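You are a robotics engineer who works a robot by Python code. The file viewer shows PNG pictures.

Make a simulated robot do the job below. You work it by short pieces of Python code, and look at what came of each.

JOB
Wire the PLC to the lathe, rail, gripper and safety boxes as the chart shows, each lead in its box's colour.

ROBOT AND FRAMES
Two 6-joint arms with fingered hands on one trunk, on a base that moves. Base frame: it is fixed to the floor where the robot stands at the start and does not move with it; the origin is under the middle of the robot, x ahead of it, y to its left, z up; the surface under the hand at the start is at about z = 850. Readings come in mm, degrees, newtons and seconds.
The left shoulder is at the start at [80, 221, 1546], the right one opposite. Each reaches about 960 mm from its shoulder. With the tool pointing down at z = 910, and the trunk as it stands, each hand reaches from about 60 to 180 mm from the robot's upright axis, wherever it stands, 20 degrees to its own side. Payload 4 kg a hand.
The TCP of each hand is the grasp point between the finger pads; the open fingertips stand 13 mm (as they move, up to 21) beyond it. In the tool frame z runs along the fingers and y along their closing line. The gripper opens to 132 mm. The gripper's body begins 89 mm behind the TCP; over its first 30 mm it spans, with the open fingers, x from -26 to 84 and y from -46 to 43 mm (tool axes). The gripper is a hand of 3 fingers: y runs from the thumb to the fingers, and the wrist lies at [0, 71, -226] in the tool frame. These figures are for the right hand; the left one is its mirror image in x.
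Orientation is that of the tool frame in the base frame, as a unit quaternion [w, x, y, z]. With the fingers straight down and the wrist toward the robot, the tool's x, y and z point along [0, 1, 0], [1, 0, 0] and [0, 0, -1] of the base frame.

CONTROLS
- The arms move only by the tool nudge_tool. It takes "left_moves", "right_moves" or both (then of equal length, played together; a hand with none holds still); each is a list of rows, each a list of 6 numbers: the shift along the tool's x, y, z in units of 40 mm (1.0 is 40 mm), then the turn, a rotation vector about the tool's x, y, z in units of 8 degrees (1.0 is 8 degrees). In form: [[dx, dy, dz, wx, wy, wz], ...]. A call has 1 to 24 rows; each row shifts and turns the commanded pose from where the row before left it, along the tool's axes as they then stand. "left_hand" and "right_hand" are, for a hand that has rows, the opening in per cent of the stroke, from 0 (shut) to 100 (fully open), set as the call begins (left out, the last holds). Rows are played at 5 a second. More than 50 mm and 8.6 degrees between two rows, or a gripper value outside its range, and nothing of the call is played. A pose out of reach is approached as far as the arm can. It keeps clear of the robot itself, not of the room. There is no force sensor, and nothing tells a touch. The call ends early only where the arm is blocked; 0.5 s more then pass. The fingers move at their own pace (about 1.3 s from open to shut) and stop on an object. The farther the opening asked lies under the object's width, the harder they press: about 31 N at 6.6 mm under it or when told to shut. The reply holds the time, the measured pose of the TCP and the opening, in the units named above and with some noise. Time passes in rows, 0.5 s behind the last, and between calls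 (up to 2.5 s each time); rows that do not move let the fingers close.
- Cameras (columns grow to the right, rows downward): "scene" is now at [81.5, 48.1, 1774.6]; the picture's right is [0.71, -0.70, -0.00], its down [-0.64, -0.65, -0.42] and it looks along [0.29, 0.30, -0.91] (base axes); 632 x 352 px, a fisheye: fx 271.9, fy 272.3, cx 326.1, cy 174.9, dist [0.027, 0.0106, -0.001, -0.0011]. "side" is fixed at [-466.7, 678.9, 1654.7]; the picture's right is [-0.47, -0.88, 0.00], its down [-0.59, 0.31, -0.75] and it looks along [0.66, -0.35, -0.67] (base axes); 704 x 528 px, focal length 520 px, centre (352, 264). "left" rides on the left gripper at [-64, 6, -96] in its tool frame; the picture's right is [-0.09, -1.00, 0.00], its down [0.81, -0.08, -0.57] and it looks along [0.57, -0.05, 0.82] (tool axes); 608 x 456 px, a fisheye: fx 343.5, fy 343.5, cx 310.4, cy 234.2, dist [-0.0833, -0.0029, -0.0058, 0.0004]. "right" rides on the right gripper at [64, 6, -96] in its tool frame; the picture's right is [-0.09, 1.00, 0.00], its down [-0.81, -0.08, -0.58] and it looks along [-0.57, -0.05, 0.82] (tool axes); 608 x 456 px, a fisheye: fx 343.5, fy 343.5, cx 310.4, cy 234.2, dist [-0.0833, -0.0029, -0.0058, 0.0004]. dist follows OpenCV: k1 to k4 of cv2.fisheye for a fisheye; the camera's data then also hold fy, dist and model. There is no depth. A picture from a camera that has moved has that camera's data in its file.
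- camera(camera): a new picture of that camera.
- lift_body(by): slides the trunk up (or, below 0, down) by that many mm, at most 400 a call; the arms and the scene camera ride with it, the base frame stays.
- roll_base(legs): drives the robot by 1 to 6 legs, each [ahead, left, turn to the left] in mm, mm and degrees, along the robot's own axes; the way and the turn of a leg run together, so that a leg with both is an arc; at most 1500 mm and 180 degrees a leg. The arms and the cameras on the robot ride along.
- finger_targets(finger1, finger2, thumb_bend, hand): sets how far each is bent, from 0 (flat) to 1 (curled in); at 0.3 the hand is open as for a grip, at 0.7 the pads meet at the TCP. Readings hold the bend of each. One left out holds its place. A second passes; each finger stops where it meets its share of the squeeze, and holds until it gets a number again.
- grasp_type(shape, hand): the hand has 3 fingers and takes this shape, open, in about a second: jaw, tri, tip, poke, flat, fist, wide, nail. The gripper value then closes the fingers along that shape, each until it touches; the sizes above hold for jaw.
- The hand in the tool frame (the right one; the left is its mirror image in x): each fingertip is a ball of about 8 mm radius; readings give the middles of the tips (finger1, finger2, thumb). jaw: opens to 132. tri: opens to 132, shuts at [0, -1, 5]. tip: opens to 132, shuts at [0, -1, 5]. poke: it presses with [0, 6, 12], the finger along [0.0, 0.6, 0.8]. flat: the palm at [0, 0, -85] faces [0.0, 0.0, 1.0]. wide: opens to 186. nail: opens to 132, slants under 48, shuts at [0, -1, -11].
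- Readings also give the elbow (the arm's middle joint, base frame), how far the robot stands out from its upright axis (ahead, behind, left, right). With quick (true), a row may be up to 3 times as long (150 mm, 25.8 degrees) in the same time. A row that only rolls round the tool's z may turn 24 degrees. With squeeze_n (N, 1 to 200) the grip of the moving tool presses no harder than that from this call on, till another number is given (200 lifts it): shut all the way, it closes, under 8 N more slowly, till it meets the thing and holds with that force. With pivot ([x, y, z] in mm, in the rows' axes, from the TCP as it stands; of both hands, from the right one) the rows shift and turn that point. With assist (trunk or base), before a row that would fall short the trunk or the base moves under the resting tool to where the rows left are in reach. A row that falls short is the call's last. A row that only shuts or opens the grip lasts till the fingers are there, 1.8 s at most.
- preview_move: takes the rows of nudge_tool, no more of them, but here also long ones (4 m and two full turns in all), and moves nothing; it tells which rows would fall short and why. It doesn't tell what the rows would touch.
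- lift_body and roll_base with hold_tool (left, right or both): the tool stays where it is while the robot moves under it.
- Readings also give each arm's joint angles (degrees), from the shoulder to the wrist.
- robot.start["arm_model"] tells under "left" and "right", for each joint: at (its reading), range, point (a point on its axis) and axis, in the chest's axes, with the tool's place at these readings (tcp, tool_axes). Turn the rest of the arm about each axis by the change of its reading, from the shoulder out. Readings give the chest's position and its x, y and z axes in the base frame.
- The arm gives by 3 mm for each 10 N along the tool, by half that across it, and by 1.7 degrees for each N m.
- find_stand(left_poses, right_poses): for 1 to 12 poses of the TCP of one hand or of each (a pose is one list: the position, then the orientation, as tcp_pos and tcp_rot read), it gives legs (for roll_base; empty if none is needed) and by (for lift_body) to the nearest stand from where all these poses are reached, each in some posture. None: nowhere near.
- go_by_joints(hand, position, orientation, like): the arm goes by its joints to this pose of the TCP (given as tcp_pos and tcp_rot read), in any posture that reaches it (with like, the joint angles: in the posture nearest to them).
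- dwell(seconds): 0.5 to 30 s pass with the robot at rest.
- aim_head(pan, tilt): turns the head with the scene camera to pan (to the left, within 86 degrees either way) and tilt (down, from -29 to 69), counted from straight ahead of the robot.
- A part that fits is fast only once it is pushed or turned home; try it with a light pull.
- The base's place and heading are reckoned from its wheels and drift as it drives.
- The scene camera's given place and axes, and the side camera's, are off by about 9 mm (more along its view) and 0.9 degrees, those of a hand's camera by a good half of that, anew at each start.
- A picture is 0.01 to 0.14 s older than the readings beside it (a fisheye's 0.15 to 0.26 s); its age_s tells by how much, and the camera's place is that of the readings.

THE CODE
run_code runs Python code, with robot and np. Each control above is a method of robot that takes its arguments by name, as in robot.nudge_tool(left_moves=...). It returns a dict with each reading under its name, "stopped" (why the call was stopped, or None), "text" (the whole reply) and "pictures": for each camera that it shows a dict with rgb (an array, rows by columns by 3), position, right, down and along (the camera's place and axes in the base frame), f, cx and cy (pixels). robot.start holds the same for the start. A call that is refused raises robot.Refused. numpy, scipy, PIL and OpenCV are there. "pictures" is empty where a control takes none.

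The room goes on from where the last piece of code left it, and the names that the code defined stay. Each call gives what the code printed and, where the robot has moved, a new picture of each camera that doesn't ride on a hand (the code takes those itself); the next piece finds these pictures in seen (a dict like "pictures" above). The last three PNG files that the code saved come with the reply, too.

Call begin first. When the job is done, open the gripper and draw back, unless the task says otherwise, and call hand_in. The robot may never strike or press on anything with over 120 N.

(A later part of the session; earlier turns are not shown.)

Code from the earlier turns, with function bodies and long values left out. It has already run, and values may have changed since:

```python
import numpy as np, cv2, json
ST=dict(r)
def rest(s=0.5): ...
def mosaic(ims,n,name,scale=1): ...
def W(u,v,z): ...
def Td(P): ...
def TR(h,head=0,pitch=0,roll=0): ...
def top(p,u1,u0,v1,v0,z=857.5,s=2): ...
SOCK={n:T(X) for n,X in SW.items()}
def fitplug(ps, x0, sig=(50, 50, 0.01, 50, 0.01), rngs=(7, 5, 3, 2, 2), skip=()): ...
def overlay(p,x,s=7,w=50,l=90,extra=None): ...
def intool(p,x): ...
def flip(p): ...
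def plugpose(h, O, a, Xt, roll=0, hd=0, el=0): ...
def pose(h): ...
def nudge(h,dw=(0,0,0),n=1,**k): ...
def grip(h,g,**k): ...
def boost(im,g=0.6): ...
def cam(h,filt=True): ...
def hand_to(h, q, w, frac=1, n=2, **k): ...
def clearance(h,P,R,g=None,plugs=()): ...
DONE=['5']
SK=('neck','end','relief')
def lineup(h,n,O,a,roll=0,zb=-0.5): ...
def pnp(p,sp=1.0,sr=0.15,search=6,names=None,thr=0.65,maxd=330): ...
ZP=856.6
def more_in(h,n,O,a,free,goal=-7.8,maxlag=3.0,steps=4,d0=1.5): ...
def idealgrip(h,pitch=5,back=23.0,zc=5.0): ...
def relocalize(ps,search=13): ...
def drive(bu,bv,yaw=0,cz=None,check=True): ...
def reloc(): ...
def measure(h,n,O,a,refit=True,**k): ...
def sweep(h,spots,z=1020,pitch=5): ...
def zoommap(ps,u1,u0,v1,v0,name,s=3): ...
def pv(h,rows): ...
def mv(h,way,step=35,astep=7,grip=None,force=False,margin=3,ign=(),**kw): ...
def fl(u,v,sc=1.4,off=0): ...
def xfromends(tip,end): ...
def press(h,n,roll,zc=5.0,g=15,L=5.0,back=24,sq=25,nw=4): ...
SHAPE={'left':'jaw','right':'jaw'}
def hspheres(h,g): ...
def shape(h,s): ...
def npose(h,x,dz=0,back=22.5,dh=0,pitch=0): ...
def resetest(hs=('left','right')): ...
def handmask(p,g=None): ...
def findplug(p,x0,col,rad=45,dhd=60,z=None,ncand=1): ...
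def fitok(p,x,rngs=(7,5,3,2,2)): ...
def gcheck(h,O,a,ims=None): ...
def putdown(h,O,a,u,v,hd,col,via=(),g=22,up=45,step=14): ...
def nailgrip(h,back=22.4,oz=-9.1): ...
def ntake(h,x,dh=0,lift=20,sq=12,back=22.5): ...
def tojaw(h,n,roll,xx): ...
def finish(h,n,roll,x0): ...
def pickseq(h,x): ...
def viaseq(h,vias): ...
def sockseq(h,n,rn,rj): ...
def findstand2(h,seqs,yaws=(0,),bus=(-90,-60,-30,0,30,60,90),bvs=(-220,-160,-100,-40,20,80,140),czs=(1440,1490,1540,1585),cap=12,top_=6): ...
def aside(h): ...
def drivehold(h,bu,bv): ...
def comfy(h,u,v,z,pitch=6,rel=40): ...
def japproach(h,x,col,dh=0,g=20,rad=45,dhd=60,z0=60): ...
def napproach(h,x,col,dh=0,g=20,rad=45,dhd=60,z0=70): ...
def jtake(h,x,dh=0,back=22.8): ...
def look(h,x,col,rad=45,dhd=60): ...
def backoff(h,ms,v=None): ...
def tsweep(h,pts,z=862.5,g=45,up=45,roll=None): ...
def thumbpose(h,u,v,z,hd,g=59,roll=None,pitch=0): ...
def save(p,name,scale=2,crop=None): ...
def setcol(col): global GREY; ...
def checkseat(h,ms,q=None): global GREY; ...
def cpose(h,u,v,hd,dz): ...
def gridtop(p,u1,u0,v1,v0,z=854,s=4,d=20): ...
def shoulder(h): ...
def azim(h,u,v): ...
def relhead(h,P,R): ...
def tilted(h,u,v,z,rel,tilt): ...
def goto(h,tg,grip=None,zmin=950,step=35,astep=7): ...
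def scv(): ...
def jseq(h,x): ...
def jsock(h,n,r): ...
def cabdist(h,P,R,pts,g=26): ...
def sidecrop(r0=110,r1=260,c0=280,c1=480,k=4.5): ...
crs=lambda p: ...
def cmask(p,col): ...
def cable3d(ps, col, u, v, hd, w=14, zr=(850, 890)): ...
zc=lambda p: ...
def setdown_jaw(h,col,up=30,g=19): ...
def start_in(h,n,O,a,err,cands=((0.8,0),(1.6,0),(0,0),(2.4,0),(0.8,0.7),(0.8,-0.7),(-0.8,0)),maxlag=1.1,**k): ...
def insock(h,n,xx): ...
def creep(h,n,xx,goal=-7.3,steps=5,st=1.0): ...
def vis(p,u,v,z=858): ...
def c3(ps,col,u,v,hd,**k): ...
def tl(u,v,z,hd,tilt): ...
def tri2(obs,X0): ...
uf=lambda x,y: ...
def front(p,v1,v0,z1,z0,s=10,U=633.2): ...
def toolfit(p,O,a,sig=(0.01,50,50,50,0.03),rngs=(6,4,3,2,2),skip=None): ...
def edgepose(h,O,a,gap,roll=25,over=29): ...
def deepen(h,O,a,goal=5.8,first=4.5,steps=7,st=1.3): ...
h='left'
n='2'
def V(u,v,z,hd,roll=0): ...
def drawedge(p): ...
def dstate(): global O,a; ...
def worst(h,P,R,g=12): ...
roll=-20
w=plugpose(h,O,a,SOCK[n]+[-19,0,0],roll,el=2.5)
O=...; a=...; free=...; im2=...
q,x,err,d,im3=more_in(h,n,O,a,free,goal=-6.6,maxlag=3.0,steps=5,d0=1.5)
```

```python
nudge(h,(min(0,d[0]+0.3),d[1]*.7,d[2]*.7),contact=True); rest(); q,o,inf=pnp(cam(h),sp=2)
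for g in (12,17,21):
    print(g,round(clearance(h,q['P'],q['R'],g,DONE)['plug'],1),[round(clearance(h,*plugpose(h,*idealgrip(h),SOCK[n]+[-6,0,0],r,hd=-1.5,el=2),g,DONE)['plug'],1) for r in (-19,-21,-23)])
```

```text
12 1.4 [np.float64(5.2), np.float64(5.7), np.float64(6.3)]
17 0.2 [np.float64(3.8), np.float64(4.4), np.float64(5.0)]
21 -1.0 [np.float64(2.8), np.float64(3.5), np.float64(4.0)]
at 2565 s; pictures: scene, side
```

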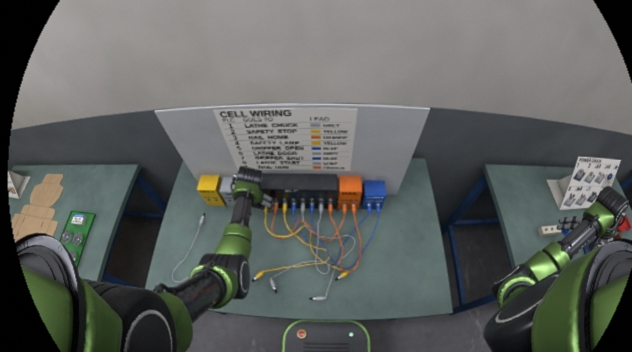

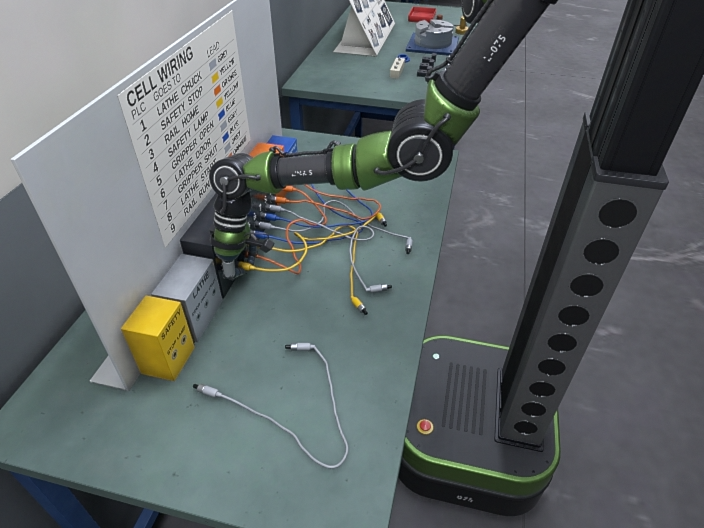

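```python
grip(h,13); rest(); P,R=pose(h); nudge(h,Td(-R[:,1]*2.0-R[:,2]*0.8),contact=True); rest()
q,xx,O,a,free,ims=finish(h,n,-19,np.r_[SOCK[n]+[err[0]-0.5,0,0],0,1]); mosaic(ims,5,'a.png'); print(DONE)
```

```text
free plug [-7.26  0.63 -0.19 -3.8   1.83] 0.27
before closing [-7.17  0.62 -0.24 -3.64  2.17] 0.2 (array([22.84,  0.14,  7.  ]), array([1.  , 0.01, 0.08]))
closed [-7.11  0.66 -0.22 -4.32  2.12] 0.22 [23.07 -0.5   7.32] [1.   0.02 0.09] 11.8
  plug [-6.46  0.4  -0.45  0.12  0.19] e 0.31 slip -0.21 lag [-3.32 -0.63  0.14] w 11.8 10
  plug [-4.96  0.7  -0.88 -0.04  0.22] e 0.30 slip -0.71 lag [-4.29 -0.56 -0.32] w 12.3 9
  plug [-2.52  0.87 -0.8  -0.26 -0.04] e 0.38 slip -0.69 lag [-3.85 -0.47 -0.13] w 12.3 10
  plug [-0.42  0.43 -0.19 -0.59  0.03] e 0.31 slip -0.63 lag [-4.27 -0.59  0.45] w 12.4 10
  plug [-0.43  0.86 -0.46  0.09  0.11] e 0.34 slip -0.81 lag [-5.12 -0.74  0.15] w 12.4 10
  plug [-0.42  1.46  0.3   2.11  0.32] e 0.48 slip -0.03 lag [ 0.45 -0.87  0.71] w 12.3 10
  plug [-0.37  0.36  0.14  0.64  0.17] e 0.33 slip -0.51 lag [-4.29 -0.99  0.62] w 12.2 10
SEATED 2 [-0.36 -0.05  0.06  0.05 -0.02] 0.28
['5', 'OPEN', '6', '7', 'SHUT', '4', '3', 'HOME', '8', '9', 'RUN', '2']
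at 2600 s; pictures: scene, side, a.png
```

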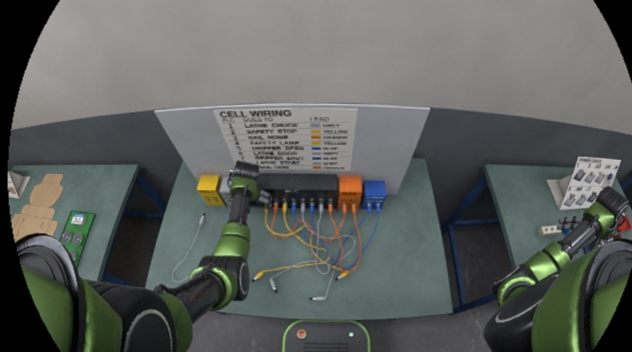

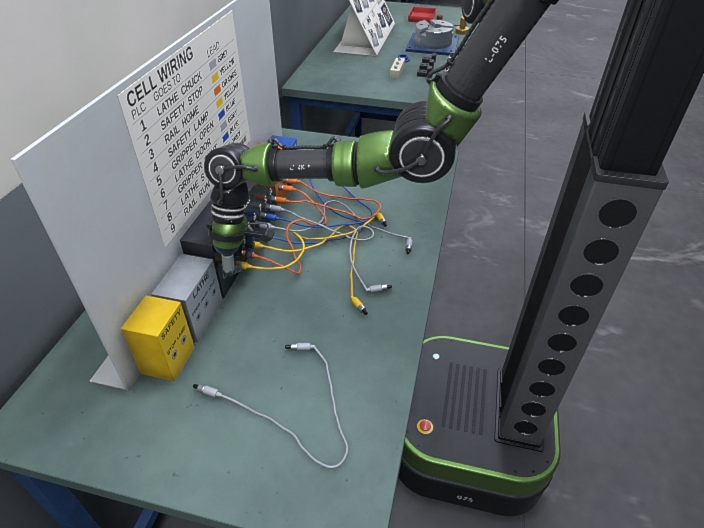

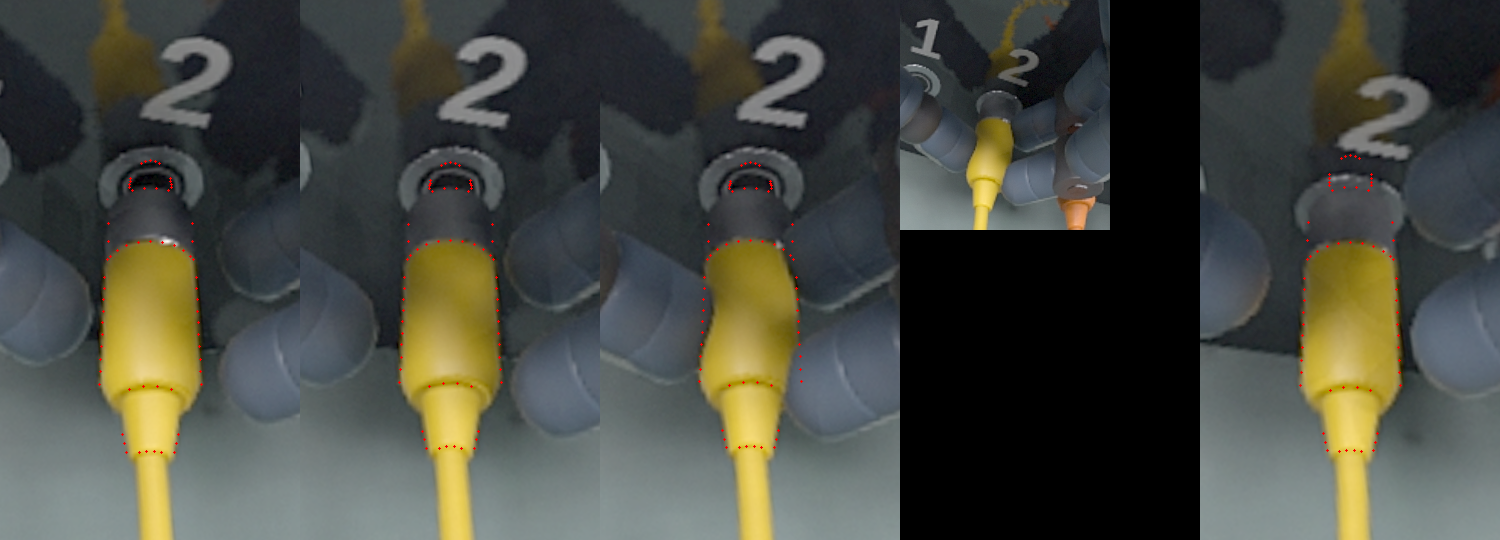

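```python
im=backoff(h,['2','3','4'],v=40); save(im,'a.png',1)
```

```text
seat {'2': (-0.25, 0.37), '3': (-0.64, 0.39), '4': (-0.56, 0.4)}
at 2604 s; pictures: scene, side, a.png
```

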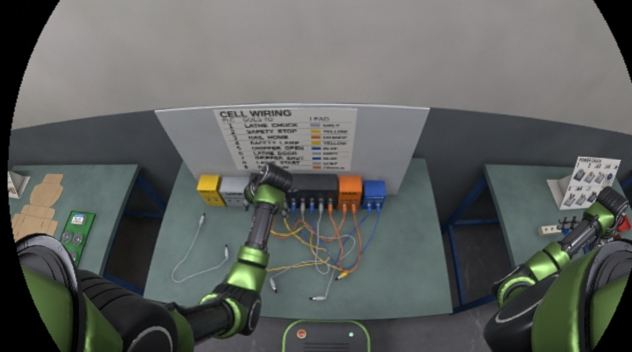

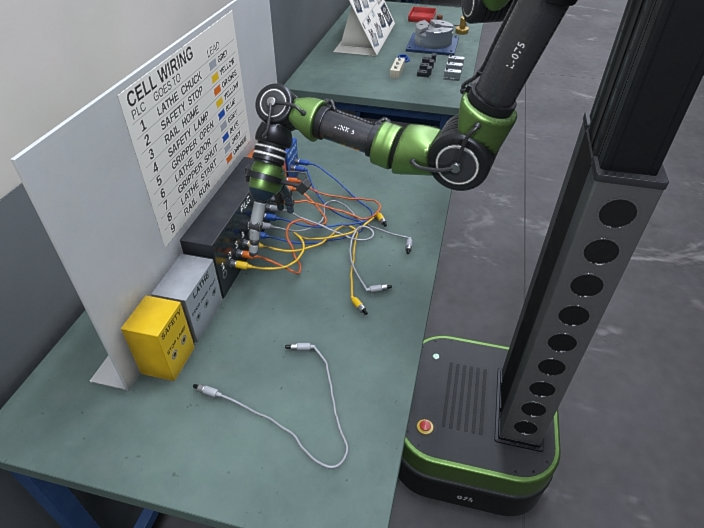

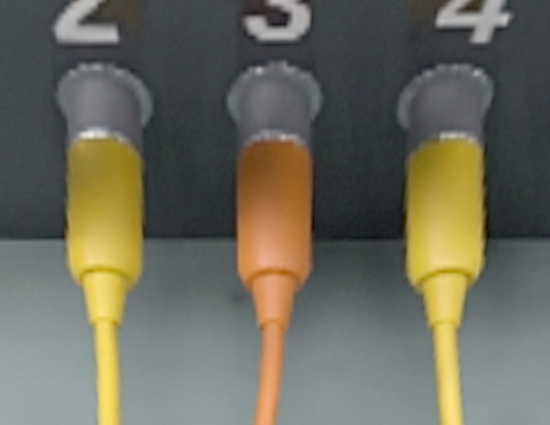

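```python
ps=sweep(h,[(500,40),(480,-80),(440,-190),(360,-200),(350,-90),(370,20)],z=1010)
zoommap(ps,640,205,170,-330,'a.png',s=3)
```

```text
at 2615 s; pictures: scene, side, a.png
```

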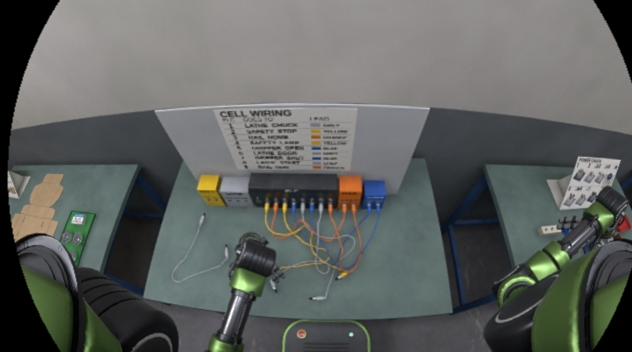

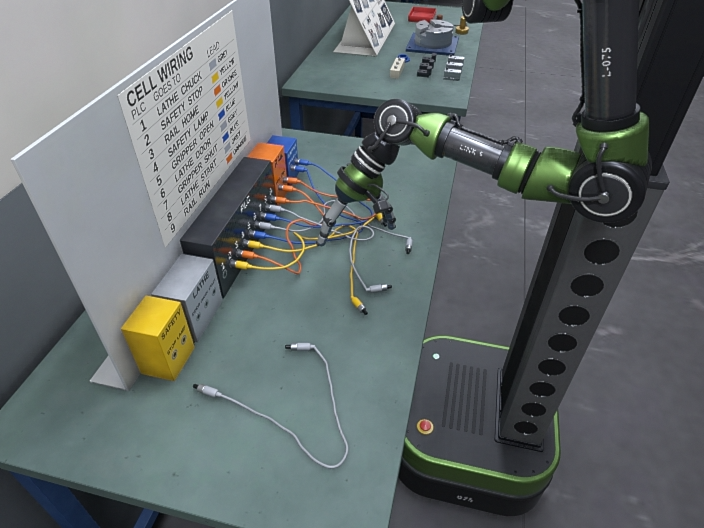

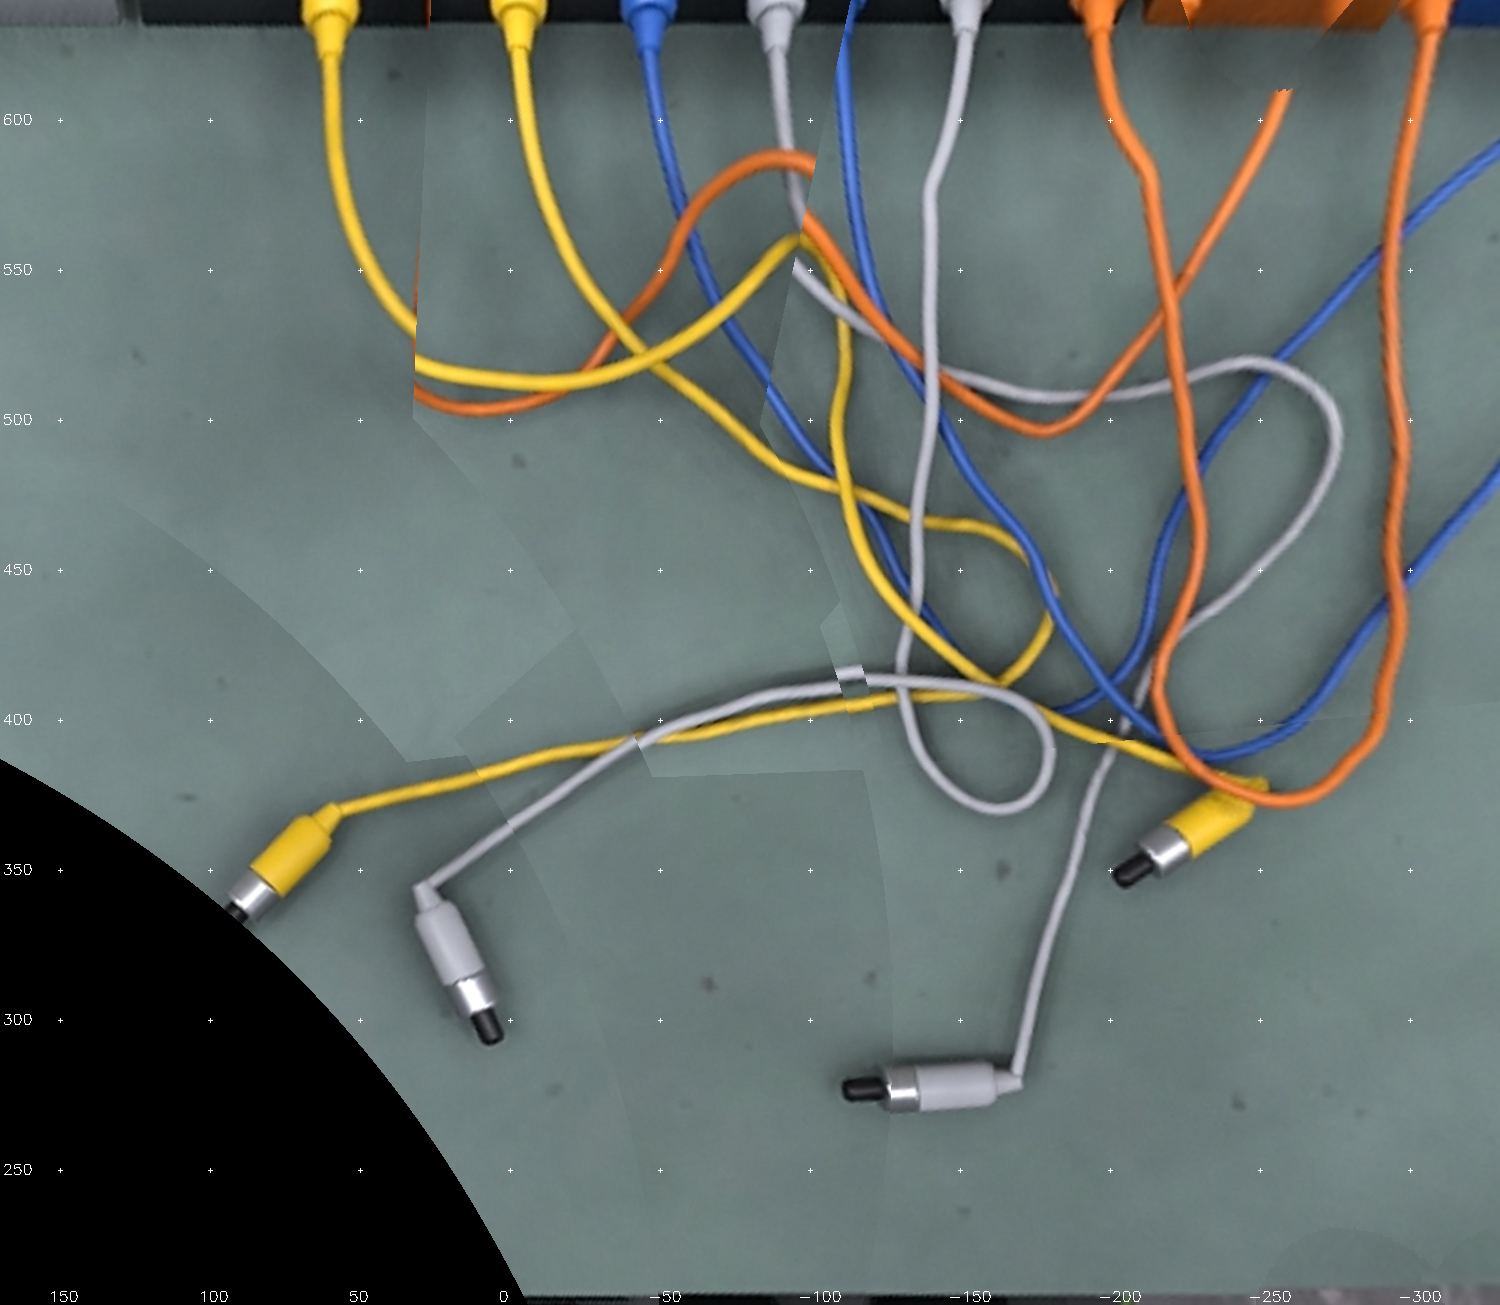

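```python
ims=[]
for p in ps[1:5]:
    ims.append(top(p,460,330,-90,-290,z=856,s=4))
mosaic(ims,2,'a.png')
```

```text
at 2615 s; pictures: a.png
```

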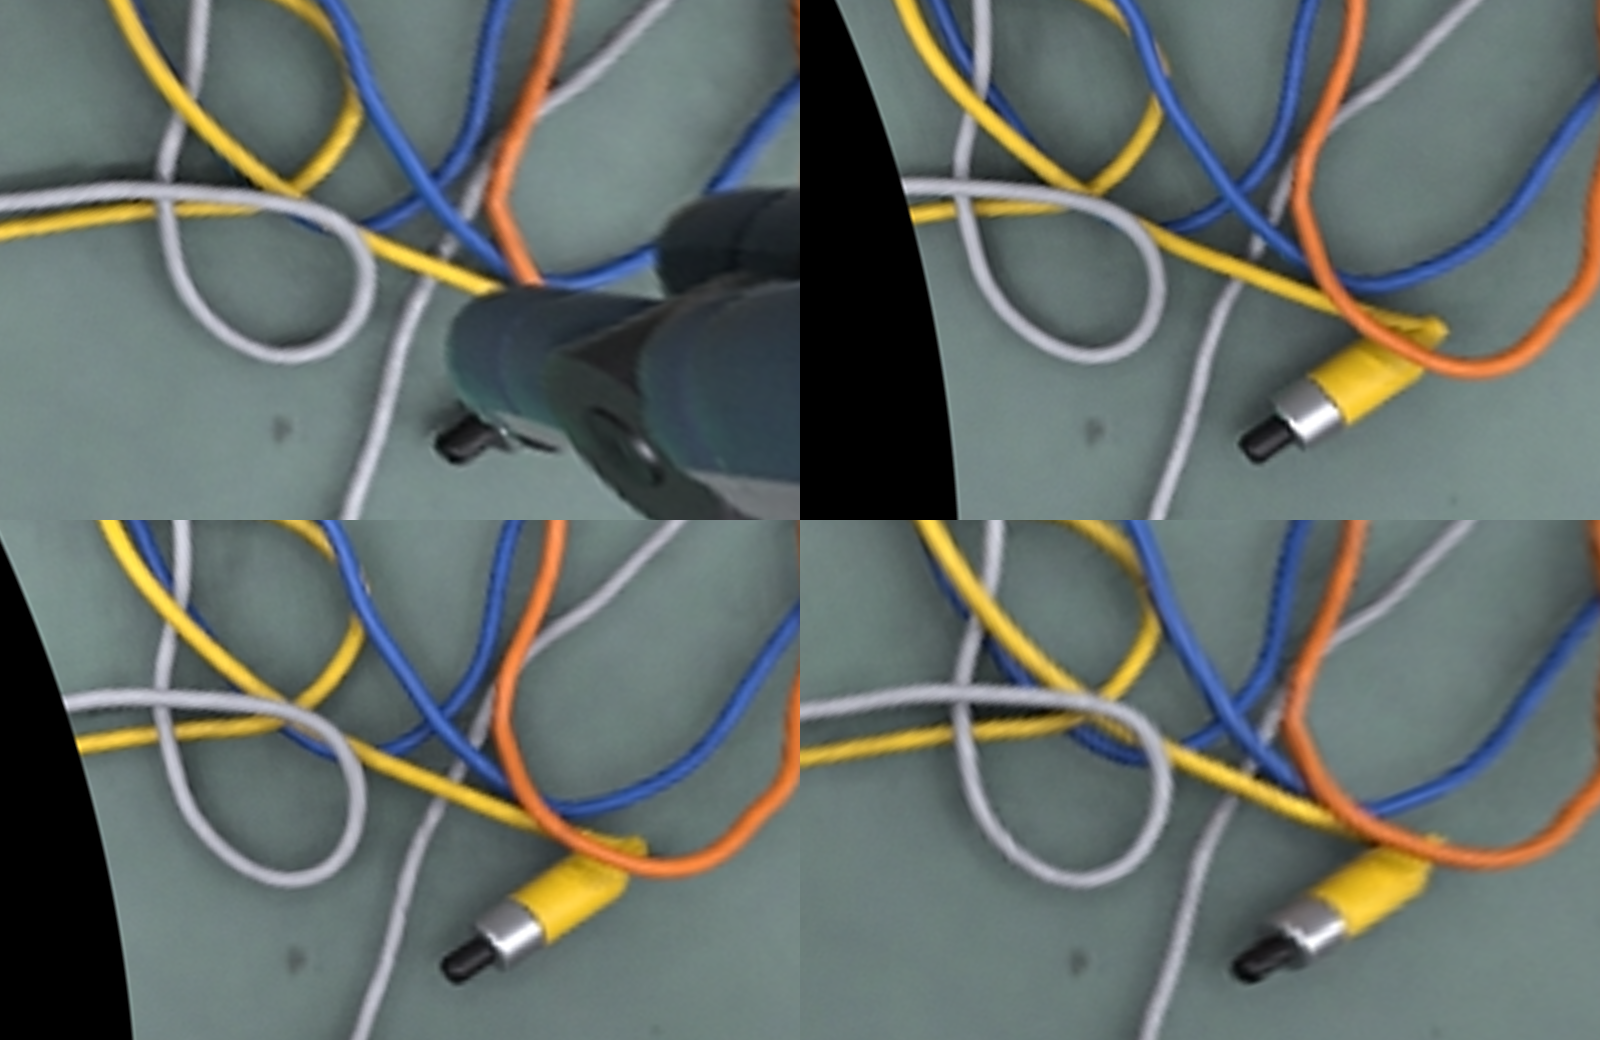

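```python
n='1'; x=np.array([452,218,ZP,10,0.])
SHAPE[h]='nail'
for rn in (-22,-25,-28,-31):
    print(rn,[{k:round(float(v),1) for k,v in clearance(h,*plugpose(h,*nailgrip(h),SOCK[n]+[du,0,0],rn),g,DONE).items() if k in('box','plug','table')} for du,g in ((-6,12),(-6,28))])
SHAPE[h]='jaw'
out=findstand2(h,[(h,pickseq(h,x)),(h,sockseq(h,n,-28,-19))],bus=(10,40,70),bvs=(-175,-120,-60,0,60),czs=(1490,1540,1585),top_=6)
```

```text
-22 [{'box': 0.6, 'table': 38.2, 'plug': 1.9}, {'box': 0.6, 'table': 35.2, 'plug': 0.6}]
-25 [{'box': 1.0, 'table': 37.5, 'plug': 3.5}, {'box': 1.0, 'table': 34.1, 'plug': 2.2}]
-28 [{'box': 2.4, 'table': 35.9, 'plug': 5.2}, {'box': 2.4, 'table': 32.2, 'plug': 3.9}]
-31 [{'box': 1.4, 'table': 34.1, 'plug': 6.5}, {'box': 1.4, 'table': 30.0, 'plug': 5.5}]
([33.7, 20.1], (10, -175, 0, 1585))
([34.4, 33.0], (40, -175, 0, 1585))
([27.8, 28.6], (10, -175, 0, 1540))
([28.6, 26.9], (40, -175, 0, 1540))
([21.4, 20.9], (10, -175, 0, 1490))
([35.5, 32.8], (70, -175, 0, 1585))
at 2615 s; pictures: none, as the robot has not moved
```

```python
goto(h,(W(520,130,1020),TR(h,0,12)))
drive(40,-130,0,1585); relocalize([cam(h)])
x,p=napproach(h,x,'g',rad=45,dhd=50)
```

```text
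base [  35.1  -130.51    0.01 1585.2 ]
reloc [18] [ 0.15 -0.09] -0.09 rms 0.24
reloc [18] [-0.01 -0.  ] 0.0 rms 0.24
look [449.53 217.04 856.6   13.91  -0.  ] score 1.52 e 0.32
at 2623 s; pictures: scene, side, b.png
```

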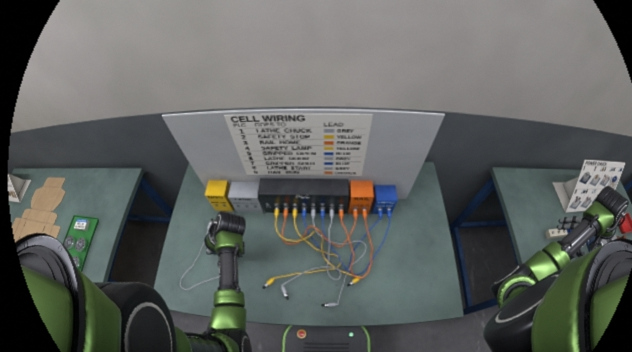

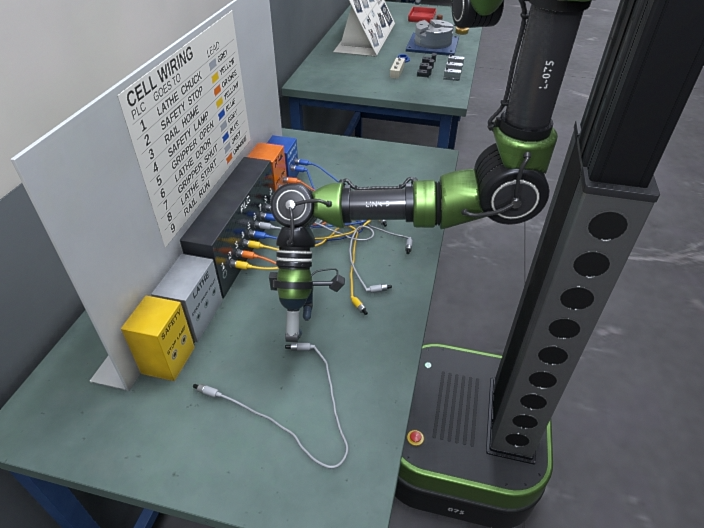

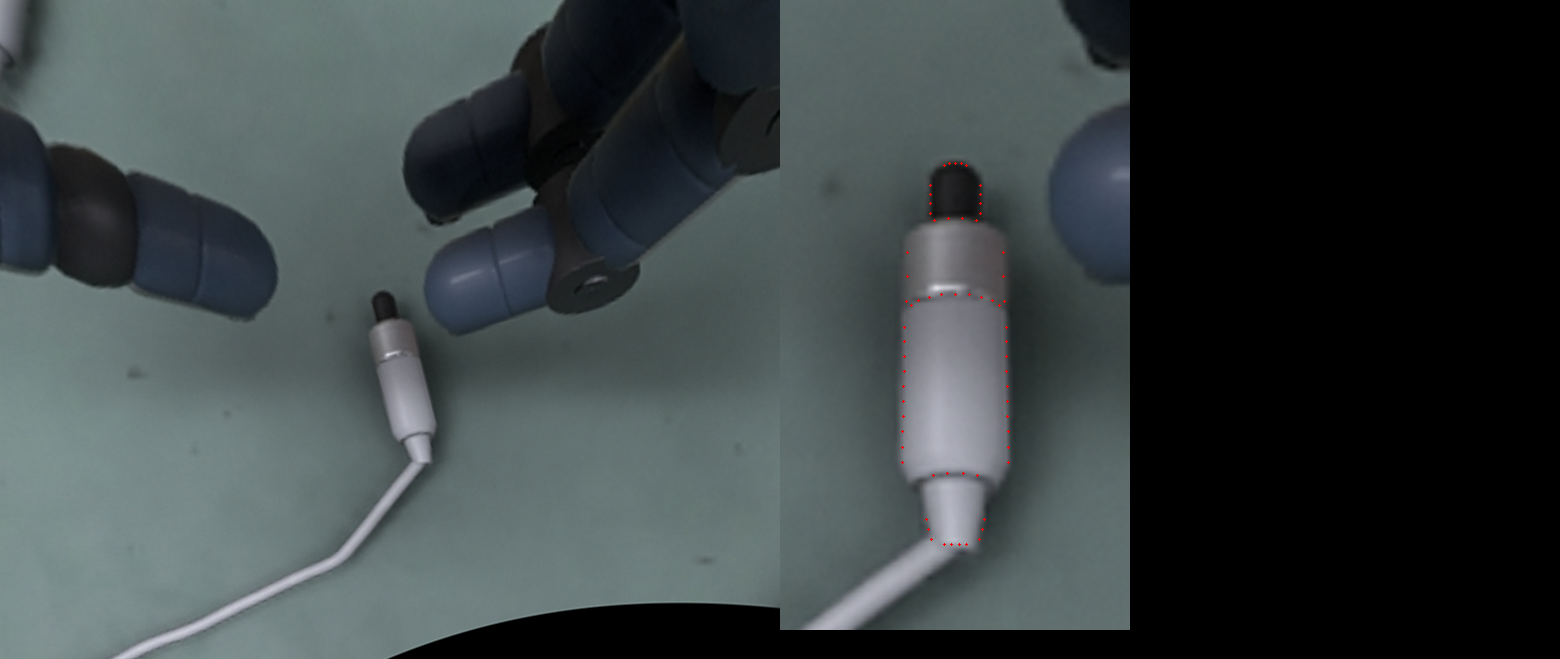

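```python
O,a,ims=ntake(h,x,back=22); mosaic(ims,4,'a.png')
```

```text
Traceback (most recent call last):
  File "code319", line 1, in <module>
    O,a,ims=ntake(h,x,back=22); mosaic(ims,4,'a.png')
            ~~~~~^^^^^^^^^^^^^
  File "code117", line 8, in ntake
    mv(h,npose(h,x,12,dh=dh,back=back),step=12); rest(); p=cam(h); x,e=fitok(p,x,(5,3,2,2)); O,a=intool(p,x); c=O-a*back
                                                                       ~~~~~^^^^^^^^^^^^^^^
  File "code109", line 27, in fitok
    if e<0.02 or e>0.75 or frac<0.6: raise RuntimeError(f'bad fit {y} e {e} frac {frac}')
                                     ^^^^^^^^^^^^^^^^^^^^^^^^^^^^^^^^^^^^^^^^^^^^^^^^^^^^
RuntimeError: bad fit [450.04 216.89 856.6   14.53   0.  ] e 0.8627481101520939 frac 0.8846153846153846
at 2626 s; pictures: scene, side
```

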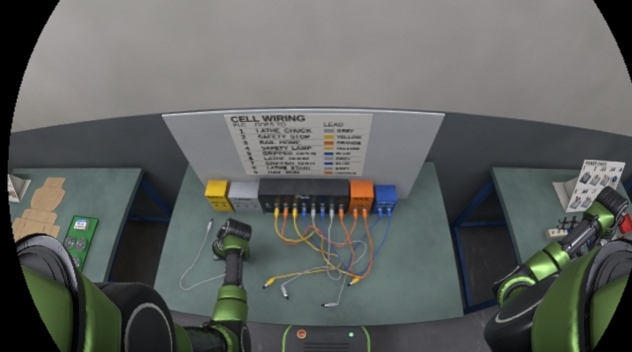

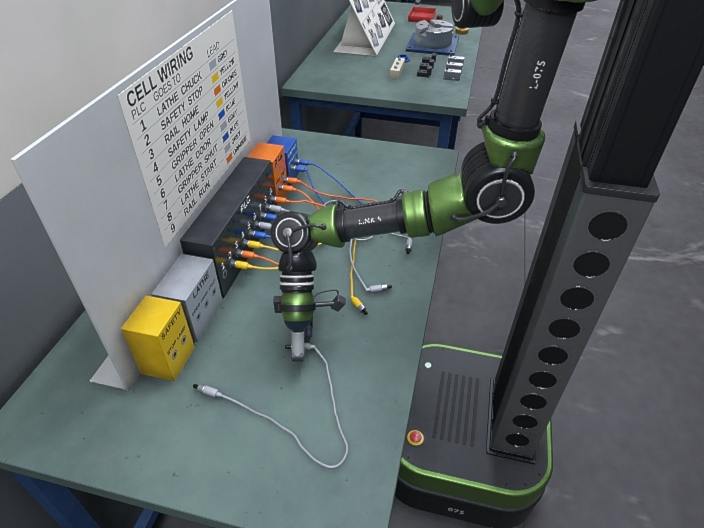

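```python
p=cam(h); y=np.array([450.04,216.89,856.6,14.53,0]); print(intool(p,y)); mosaic([overlay(p,y,s=9),boost(overlay(p,y,s=9))],2,'a.png')
```

```text
(array([21.76, -0.23,  2.52]), array([ 1., -0., -0.]))
at 2626 s; pictures: a.png
```

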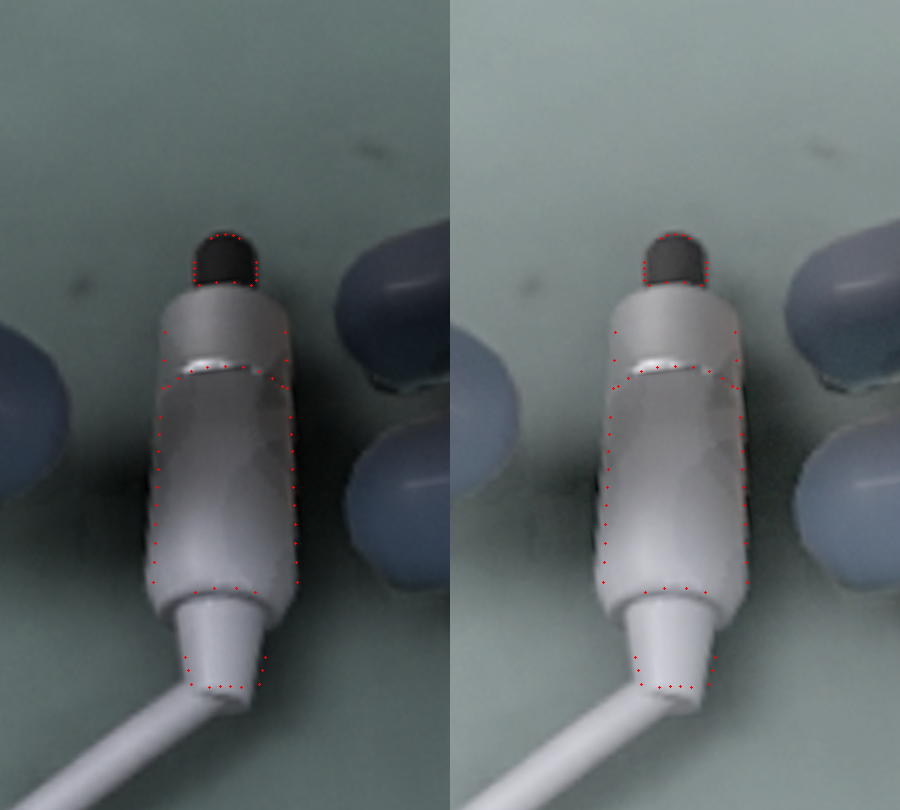

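```python
EMAX=1.15
def fitok(p,x,rngs=(7,5,3,2,2)):
    y,e,E=fitplug([p],x,rngs=rngs,skip=SK); wgt=E[0][2]; K=E[0][3]
    frac=np.mean([w_>0.1 for w_,k in zip(wgt,K) if k not in SK])
    if e<0.02 or e>EMAX or frac<0.6: raise RuntimeError(f'bad fit {y} e {e} frac {frac}')
    return y,e
O,a,ims=ntake(h,y,back=22); mosaic(ims,4,'a.png')
```

```text
O [20.89  0.12 -9.11] a [ 1. -0. -0.] e 0.89 z 848.1
 O [20.13 -0.67 -9.07] a [1. 0. 0.] e 0.73 z 849.2
 O [20.6  -0.52 -9.1 ] a [ 1. -0. -0.] e 0.80 z 849.0
 O [21.52  0.01 -9.08] a [1. 0. 0.] e 0.66 z 849.4
held [24.85 -2.55 -9.08] [ 1.   -0.01 -0.  ] 0.27 12.7
lifted [24.92 -2.1  -9.08] [ 1.   -0.02 -0.  ] 0.31 11.1
at 2638 s; pictures: scene, side, a.png
```

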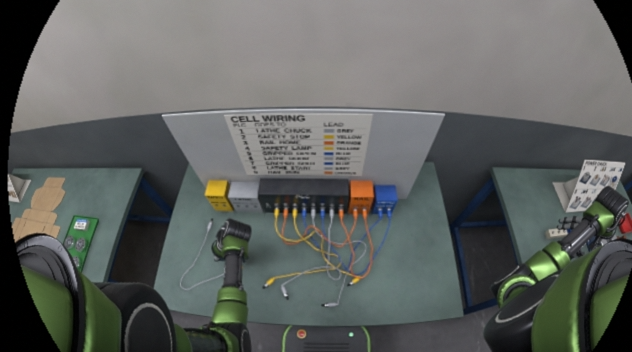

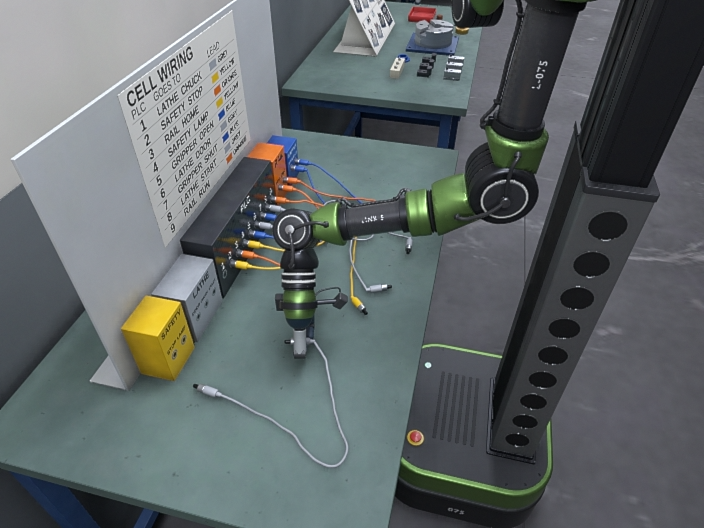

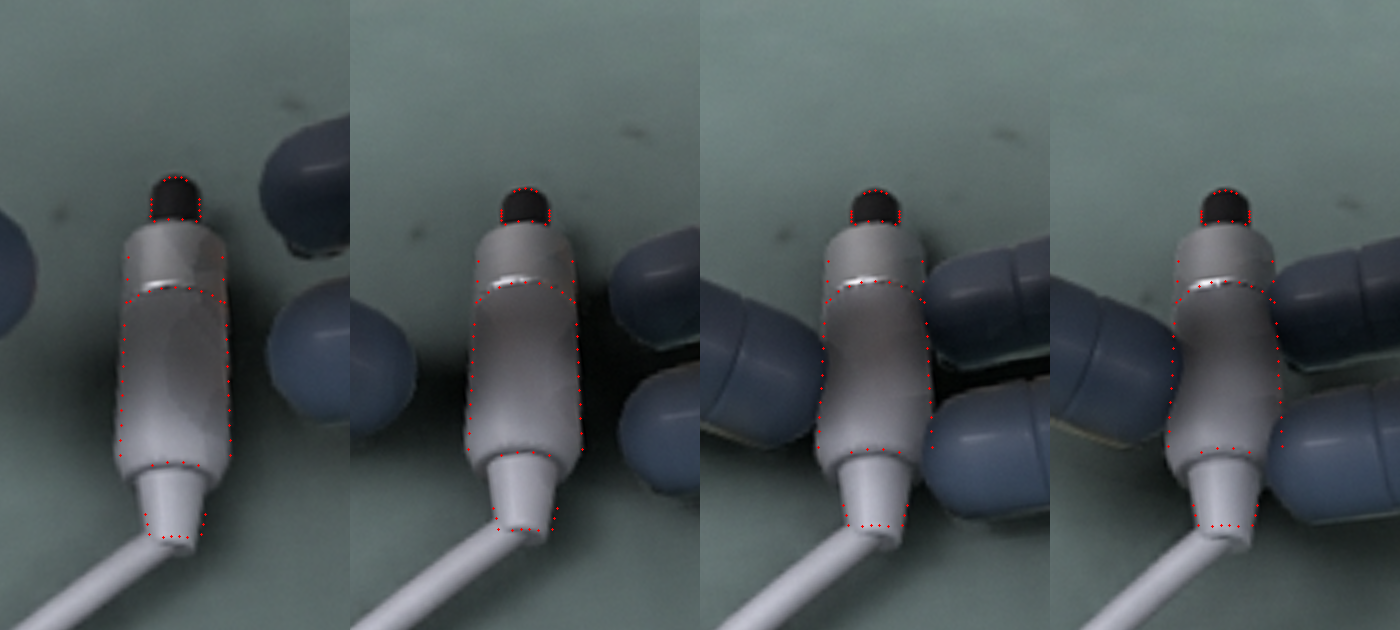

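```python
rest(); p=cam(h)
print(toolfit(p,np.array([21.7,-2,-12]),a,sig=(0.01,50,50,50,0.03))[:2])
print(toolfit(p,np.array([21.7,-2,-12]),a,sig=(50,50,50,50,0.03),skip=()))
print(ST[h+'_fingertips'])
```

```text
(array([ 21.7 ,  -1.8 , -12.05]), array([ 1.  , -0.01, -0.02]))
(array([ 23.05,  -1.93, -10.83]), array([ 1.  , -0.01, -0.01]), array([447.01, 218.32, 875.8 ,  15.04,   0.64]), 0.6850239905276194)
[[-12.3, 13.1, -11.3], [12.2, 13.3, -11.1], [0.4, -14.5, -14.4]]
at 2639 s; pictures: scene, side
```

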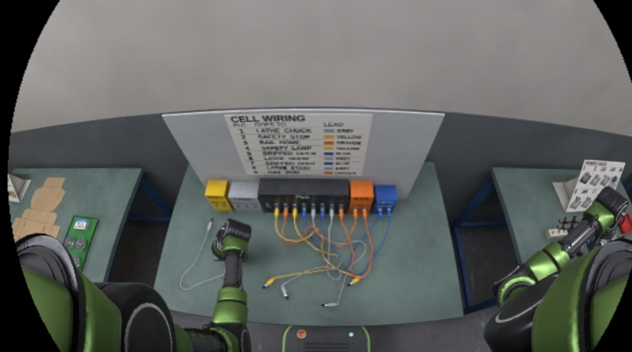

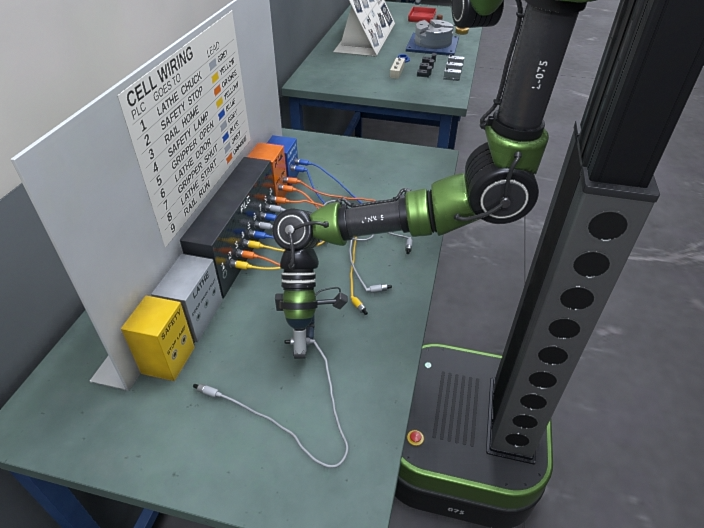

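```python
rn=-28; ims=[]
mv(h,[V(490,185,915,8,-5),V(545,135,925,0,-20),plugpose(h,O,a,SOCK[n]+[-60,8,14],rn)],step=18,astep=5)
O,a,ok=gcheck(h,O,a,ims)
q,x,err,O,a,ims2=lineup(h,n,O,a,rn,zb=0.1); print(err,O,a); mosaic(ims2,3,'a.png')
```

```text
grip [24.34 -2.25 -9.16] [ 1.   -0.02  0.  ] e 0.42 w 11.0 at [573.08 108.8  913.85  -0.     0.04]
1 err [-42.     0.1   -0.84  -0.07   0.07] O [24.38 -2.18 -9.13] a [-0.01  0.  ] e 0.33 ['DOOR', 'START', '1', 'tSTART', 't1', 't2', 't6', 't7', 't8'] (array([-0.86, -0.11, -0.87]), 0.12, array([0.11, 0.13, 0.19])) w 11.0
1 err [-26.22  -0.1    0.47   0.04   0.04] O [24.56 -2.23 -9.15] a [-0.01  0.  ] e 0.34 ['DOOR', 'START', '1', 'tSTART', 't1', 't2', 't6', 't7', 't8'] (array([-0.68, -0.16,  0.14]), 0.1, array([0.09, 0.1 , 0.15])) w 11.0
1 err [-17.14  -0.3    0.44   0.12   0.06] O [24.42 -2.26 -9.17] a [-0.02  0.  ] e 0.29 ['DOOR', 'START', 'tSTART', 't1', 't2', 't6', 't7', 't8'] (array([-0.38,  0.2 , -0.23]), 0.08, array([0.09, 0.1 , 0.13])) w 11.0
[-17.14  -0.3    0.44   0.12   0.06] [24.42 -2.26 -9.17] [ 1.   -0.02  0.  ]
at 2646 s; pictures: scene, side, a.png
```

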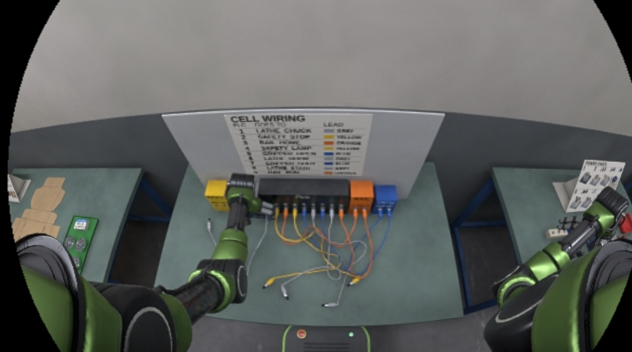

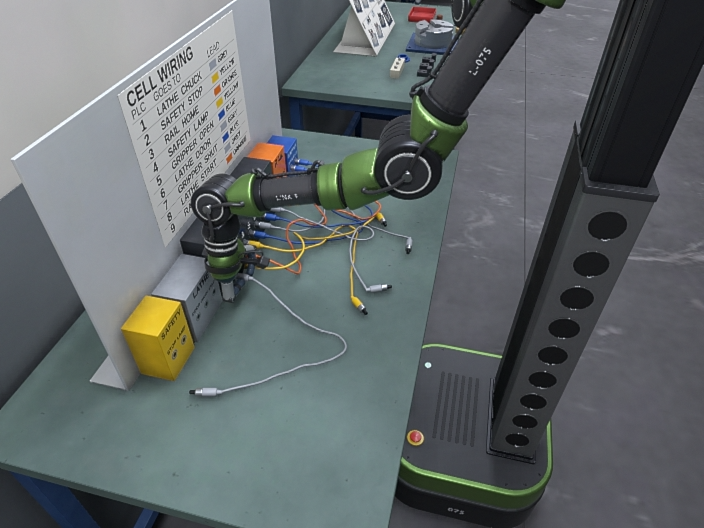

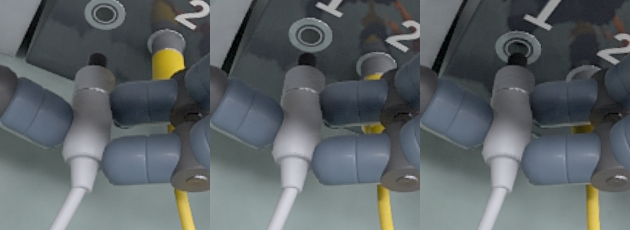

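```python
CANDS=((0.1,0),(0.9,0),(-0.7,0),(1.7,0),(-1.5,0),(0.1,0.7),(0.1,-0.7))
q,x,err,O,a,im2,free=start_in(h,n,O,a,err,cands=CANDS,maxlag=1.6); im3=[]
if err[0]>-12.4:
    q,x,err,d,im3=more_in(h,n,O,a,free,goal=-6.6,maxlag=3.0,steps=5,d0=1.5); print(err,d)
mosaic(im2[-4:]+im3,5,'a.png')
```

```text
try 0.1 0
1 err [-15.86  -0.22  -0.21   0.11   0.07] O [24.32 -2.24 -9.16] a [-0.02  0.  ] e 0.26 ['DOOR', 'START', 'tSTART', 't1', 't2', 't5', 't6', 't7', 't8'] (array([ 0.24, -0.25, -0.4 ]), 0.12, array([0.08, 0.11, 0.13])) w 11.0
1 err [-14.99  -0.17   0.29   0.08   0.08] O [24.27 -2.21 -9.14] a [-0.01  0.  ] e 0.25 ['DOOR', 'START', 'tDOOR', 't1', 't2', 't5', 't6', 't7', 't8'] (array([-0.29, -0.31,  0.02]), 0.15, array([0.08, 0.12, 0.14])) w 11.0
    lag [-0.53  0.08  0.5   0.01  0.01]
1 err [-13.72   0.13  -0.04   0.16   0.05] O [24.26 -2.28 -9.18] a [-0.02  0.  ] e 0.25 ['DOOR', 'START', 'tDOOR', 'tSTART', 't1', 't5', 't6', 't7', 't8'] (array([-0.42, -0.17, -0.19]), 0.09, array([0.08, 0.11, 0.13])) w 11.0
    lag [-0.45  0.31  0.17 -0.01 -0.02]
1 err [-12.66   0.31   0.11   0.15   0.03] O [24.27 -2.27 -9.17] a [-0.02  0.  ] e 0.44 ['DOOR', 'START', '1', 'tDOOR', 't1', 't5', 't6', 't7', 't8'] (array([-0.67,  0.2 , -0.2 ]), 0.11, array([0.09, 0.09, 0.12])) w 11.0
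    lag [-0.61  0.5   0.31 -0.03 -0.03]
1 err [-9.78  0.36 -0.33 -0.05  0.08] O [25.51 -2.22 -9.13] a [-0.01  0.  ] e 0.81 ['DOOR', 'START', 'tDOOR', 'tSTART', 't1', 't5', 't6', 't7', 't8'] (array([ 0.12, -0.3 , -0.69]), 0.09, array([0.08, 0.1 , 0.12])) w 11.0
    lag [-0.16  0.62 -0.13 -0.01  0.01]
1 err [-11.22   0.48   0.27  -1.59   0.08] O [23.21 -2.43 -9.27] a [0.01 0.01] e 0.48 ['DOOR', 'START', 'tDOOR', 'tSTART', 't1', 't5', 't6', 't7', 't8'] (array([-0.33, -0.54, -0.19]), 0.1, array([0.08, 0.11, 0.12])) w 9.4
    lag [-0.81  0.47  0.48 -0.06  0.02]
1 err [-10.12   0.26   0.08  -0.14   0.07] O [23.32 -2.56 -9.34] a [-0.01  0.  ] e 0.32 ['DOOR', 'START', 'tDOOR', 't1', 't5', 't6', 't7', 't8'] (array([-0.83,  0.11, -0.15]), 0.08, array([0.08, 0.1 , 0.12])) w 9.5
    lag [-1.32  0.1   0.29 -0.01  0.01]
1 err [-8.71  0.23 -0.36 -0.37  0.08] O [23.48 -2.38 -9.24] a [-0.01  0.  ] e 0.53 ['DOOR', 'START', 'tDOOR', 't1', 't5', 't6', 't7', 't8'] (array([-1.09, -0.1 , -0.64]), 0.09, array([0.08, 0.1 , 0.12])) w 10.0
    lag [-1.57  0.28 -0.15  0.    0.01]
1 err [-6.5  -0.09 -0.63 -1.25  0.06] O [25.11 -2.01 -9.03] a [0.01 0.01] e 0.82 ['DOOR', 'START', 'tDOOR', 't1', 't5', 't6', 't7', 't8'] (array([-1.38, -0.14, -0.33]), 0.08, array([0.08, 0.1 , 0.12])) w 10.0
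    lag [-2.49  0.41 -0.42 -0.   -0.01]
[-6.5  -0.09 -0.63 -1.25  0.06] [-2.49  0.41 -0.42 -0.   -0.01]
at 2657 s; pictures: scene, side, a.png
```

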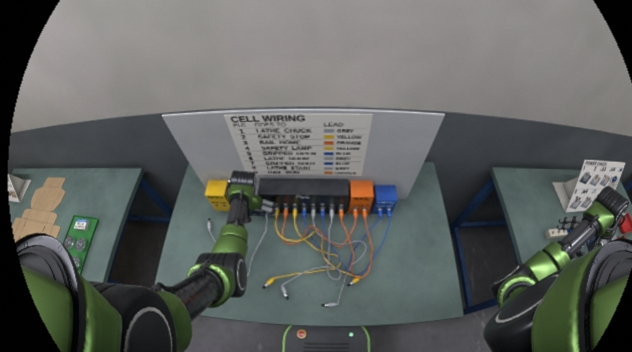

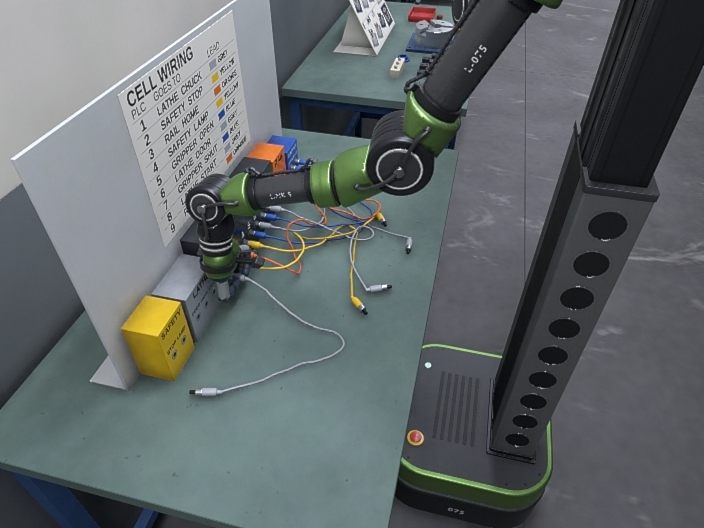

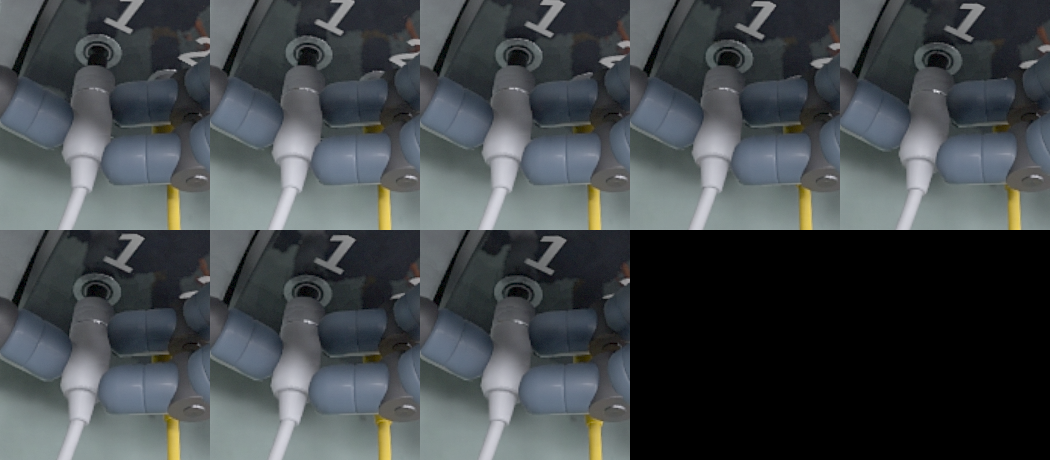

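```python
O=np.array([23.4,-2.4,-9.25]); a=np.array([1,-0.01,0.]); ims=[]
for i in range(2):
    q,x,err,O2,a2=measure(h,n,O,a,sp=2); ims.append(boost(overlay(q,x,s=7)))
mosaic(ims,2,'a.png')
```

```text
1 err [-8.02  0.11 -0.63 -0.66  0.25] O [23.59 -2.16 -9.12] a [-0.  0.] e 0.43 ['DOOR', 'START', 'tDOOR', 't1', 't5', 't6', 't7', 't8'] (array([-1.38, -0.14, -0.33]), 0.08, array([0.08, 0.1 , 0.12])) w 10.0
1 err [-8.04  0.12 -0.63 -0.63  0.24] O [23.58 -2.17 -9.13] a [-0.  0.] e 0.44 ['DOOR', 'START', 'tDOOR', 't1', 't5', 't6', 't7', 't8'] (array([-1.38, -0.14, -0.33]), 0.08, array([0.08, 0.1 , 0.12])) w 10.0
at 2657 s; pictures: a.png
```

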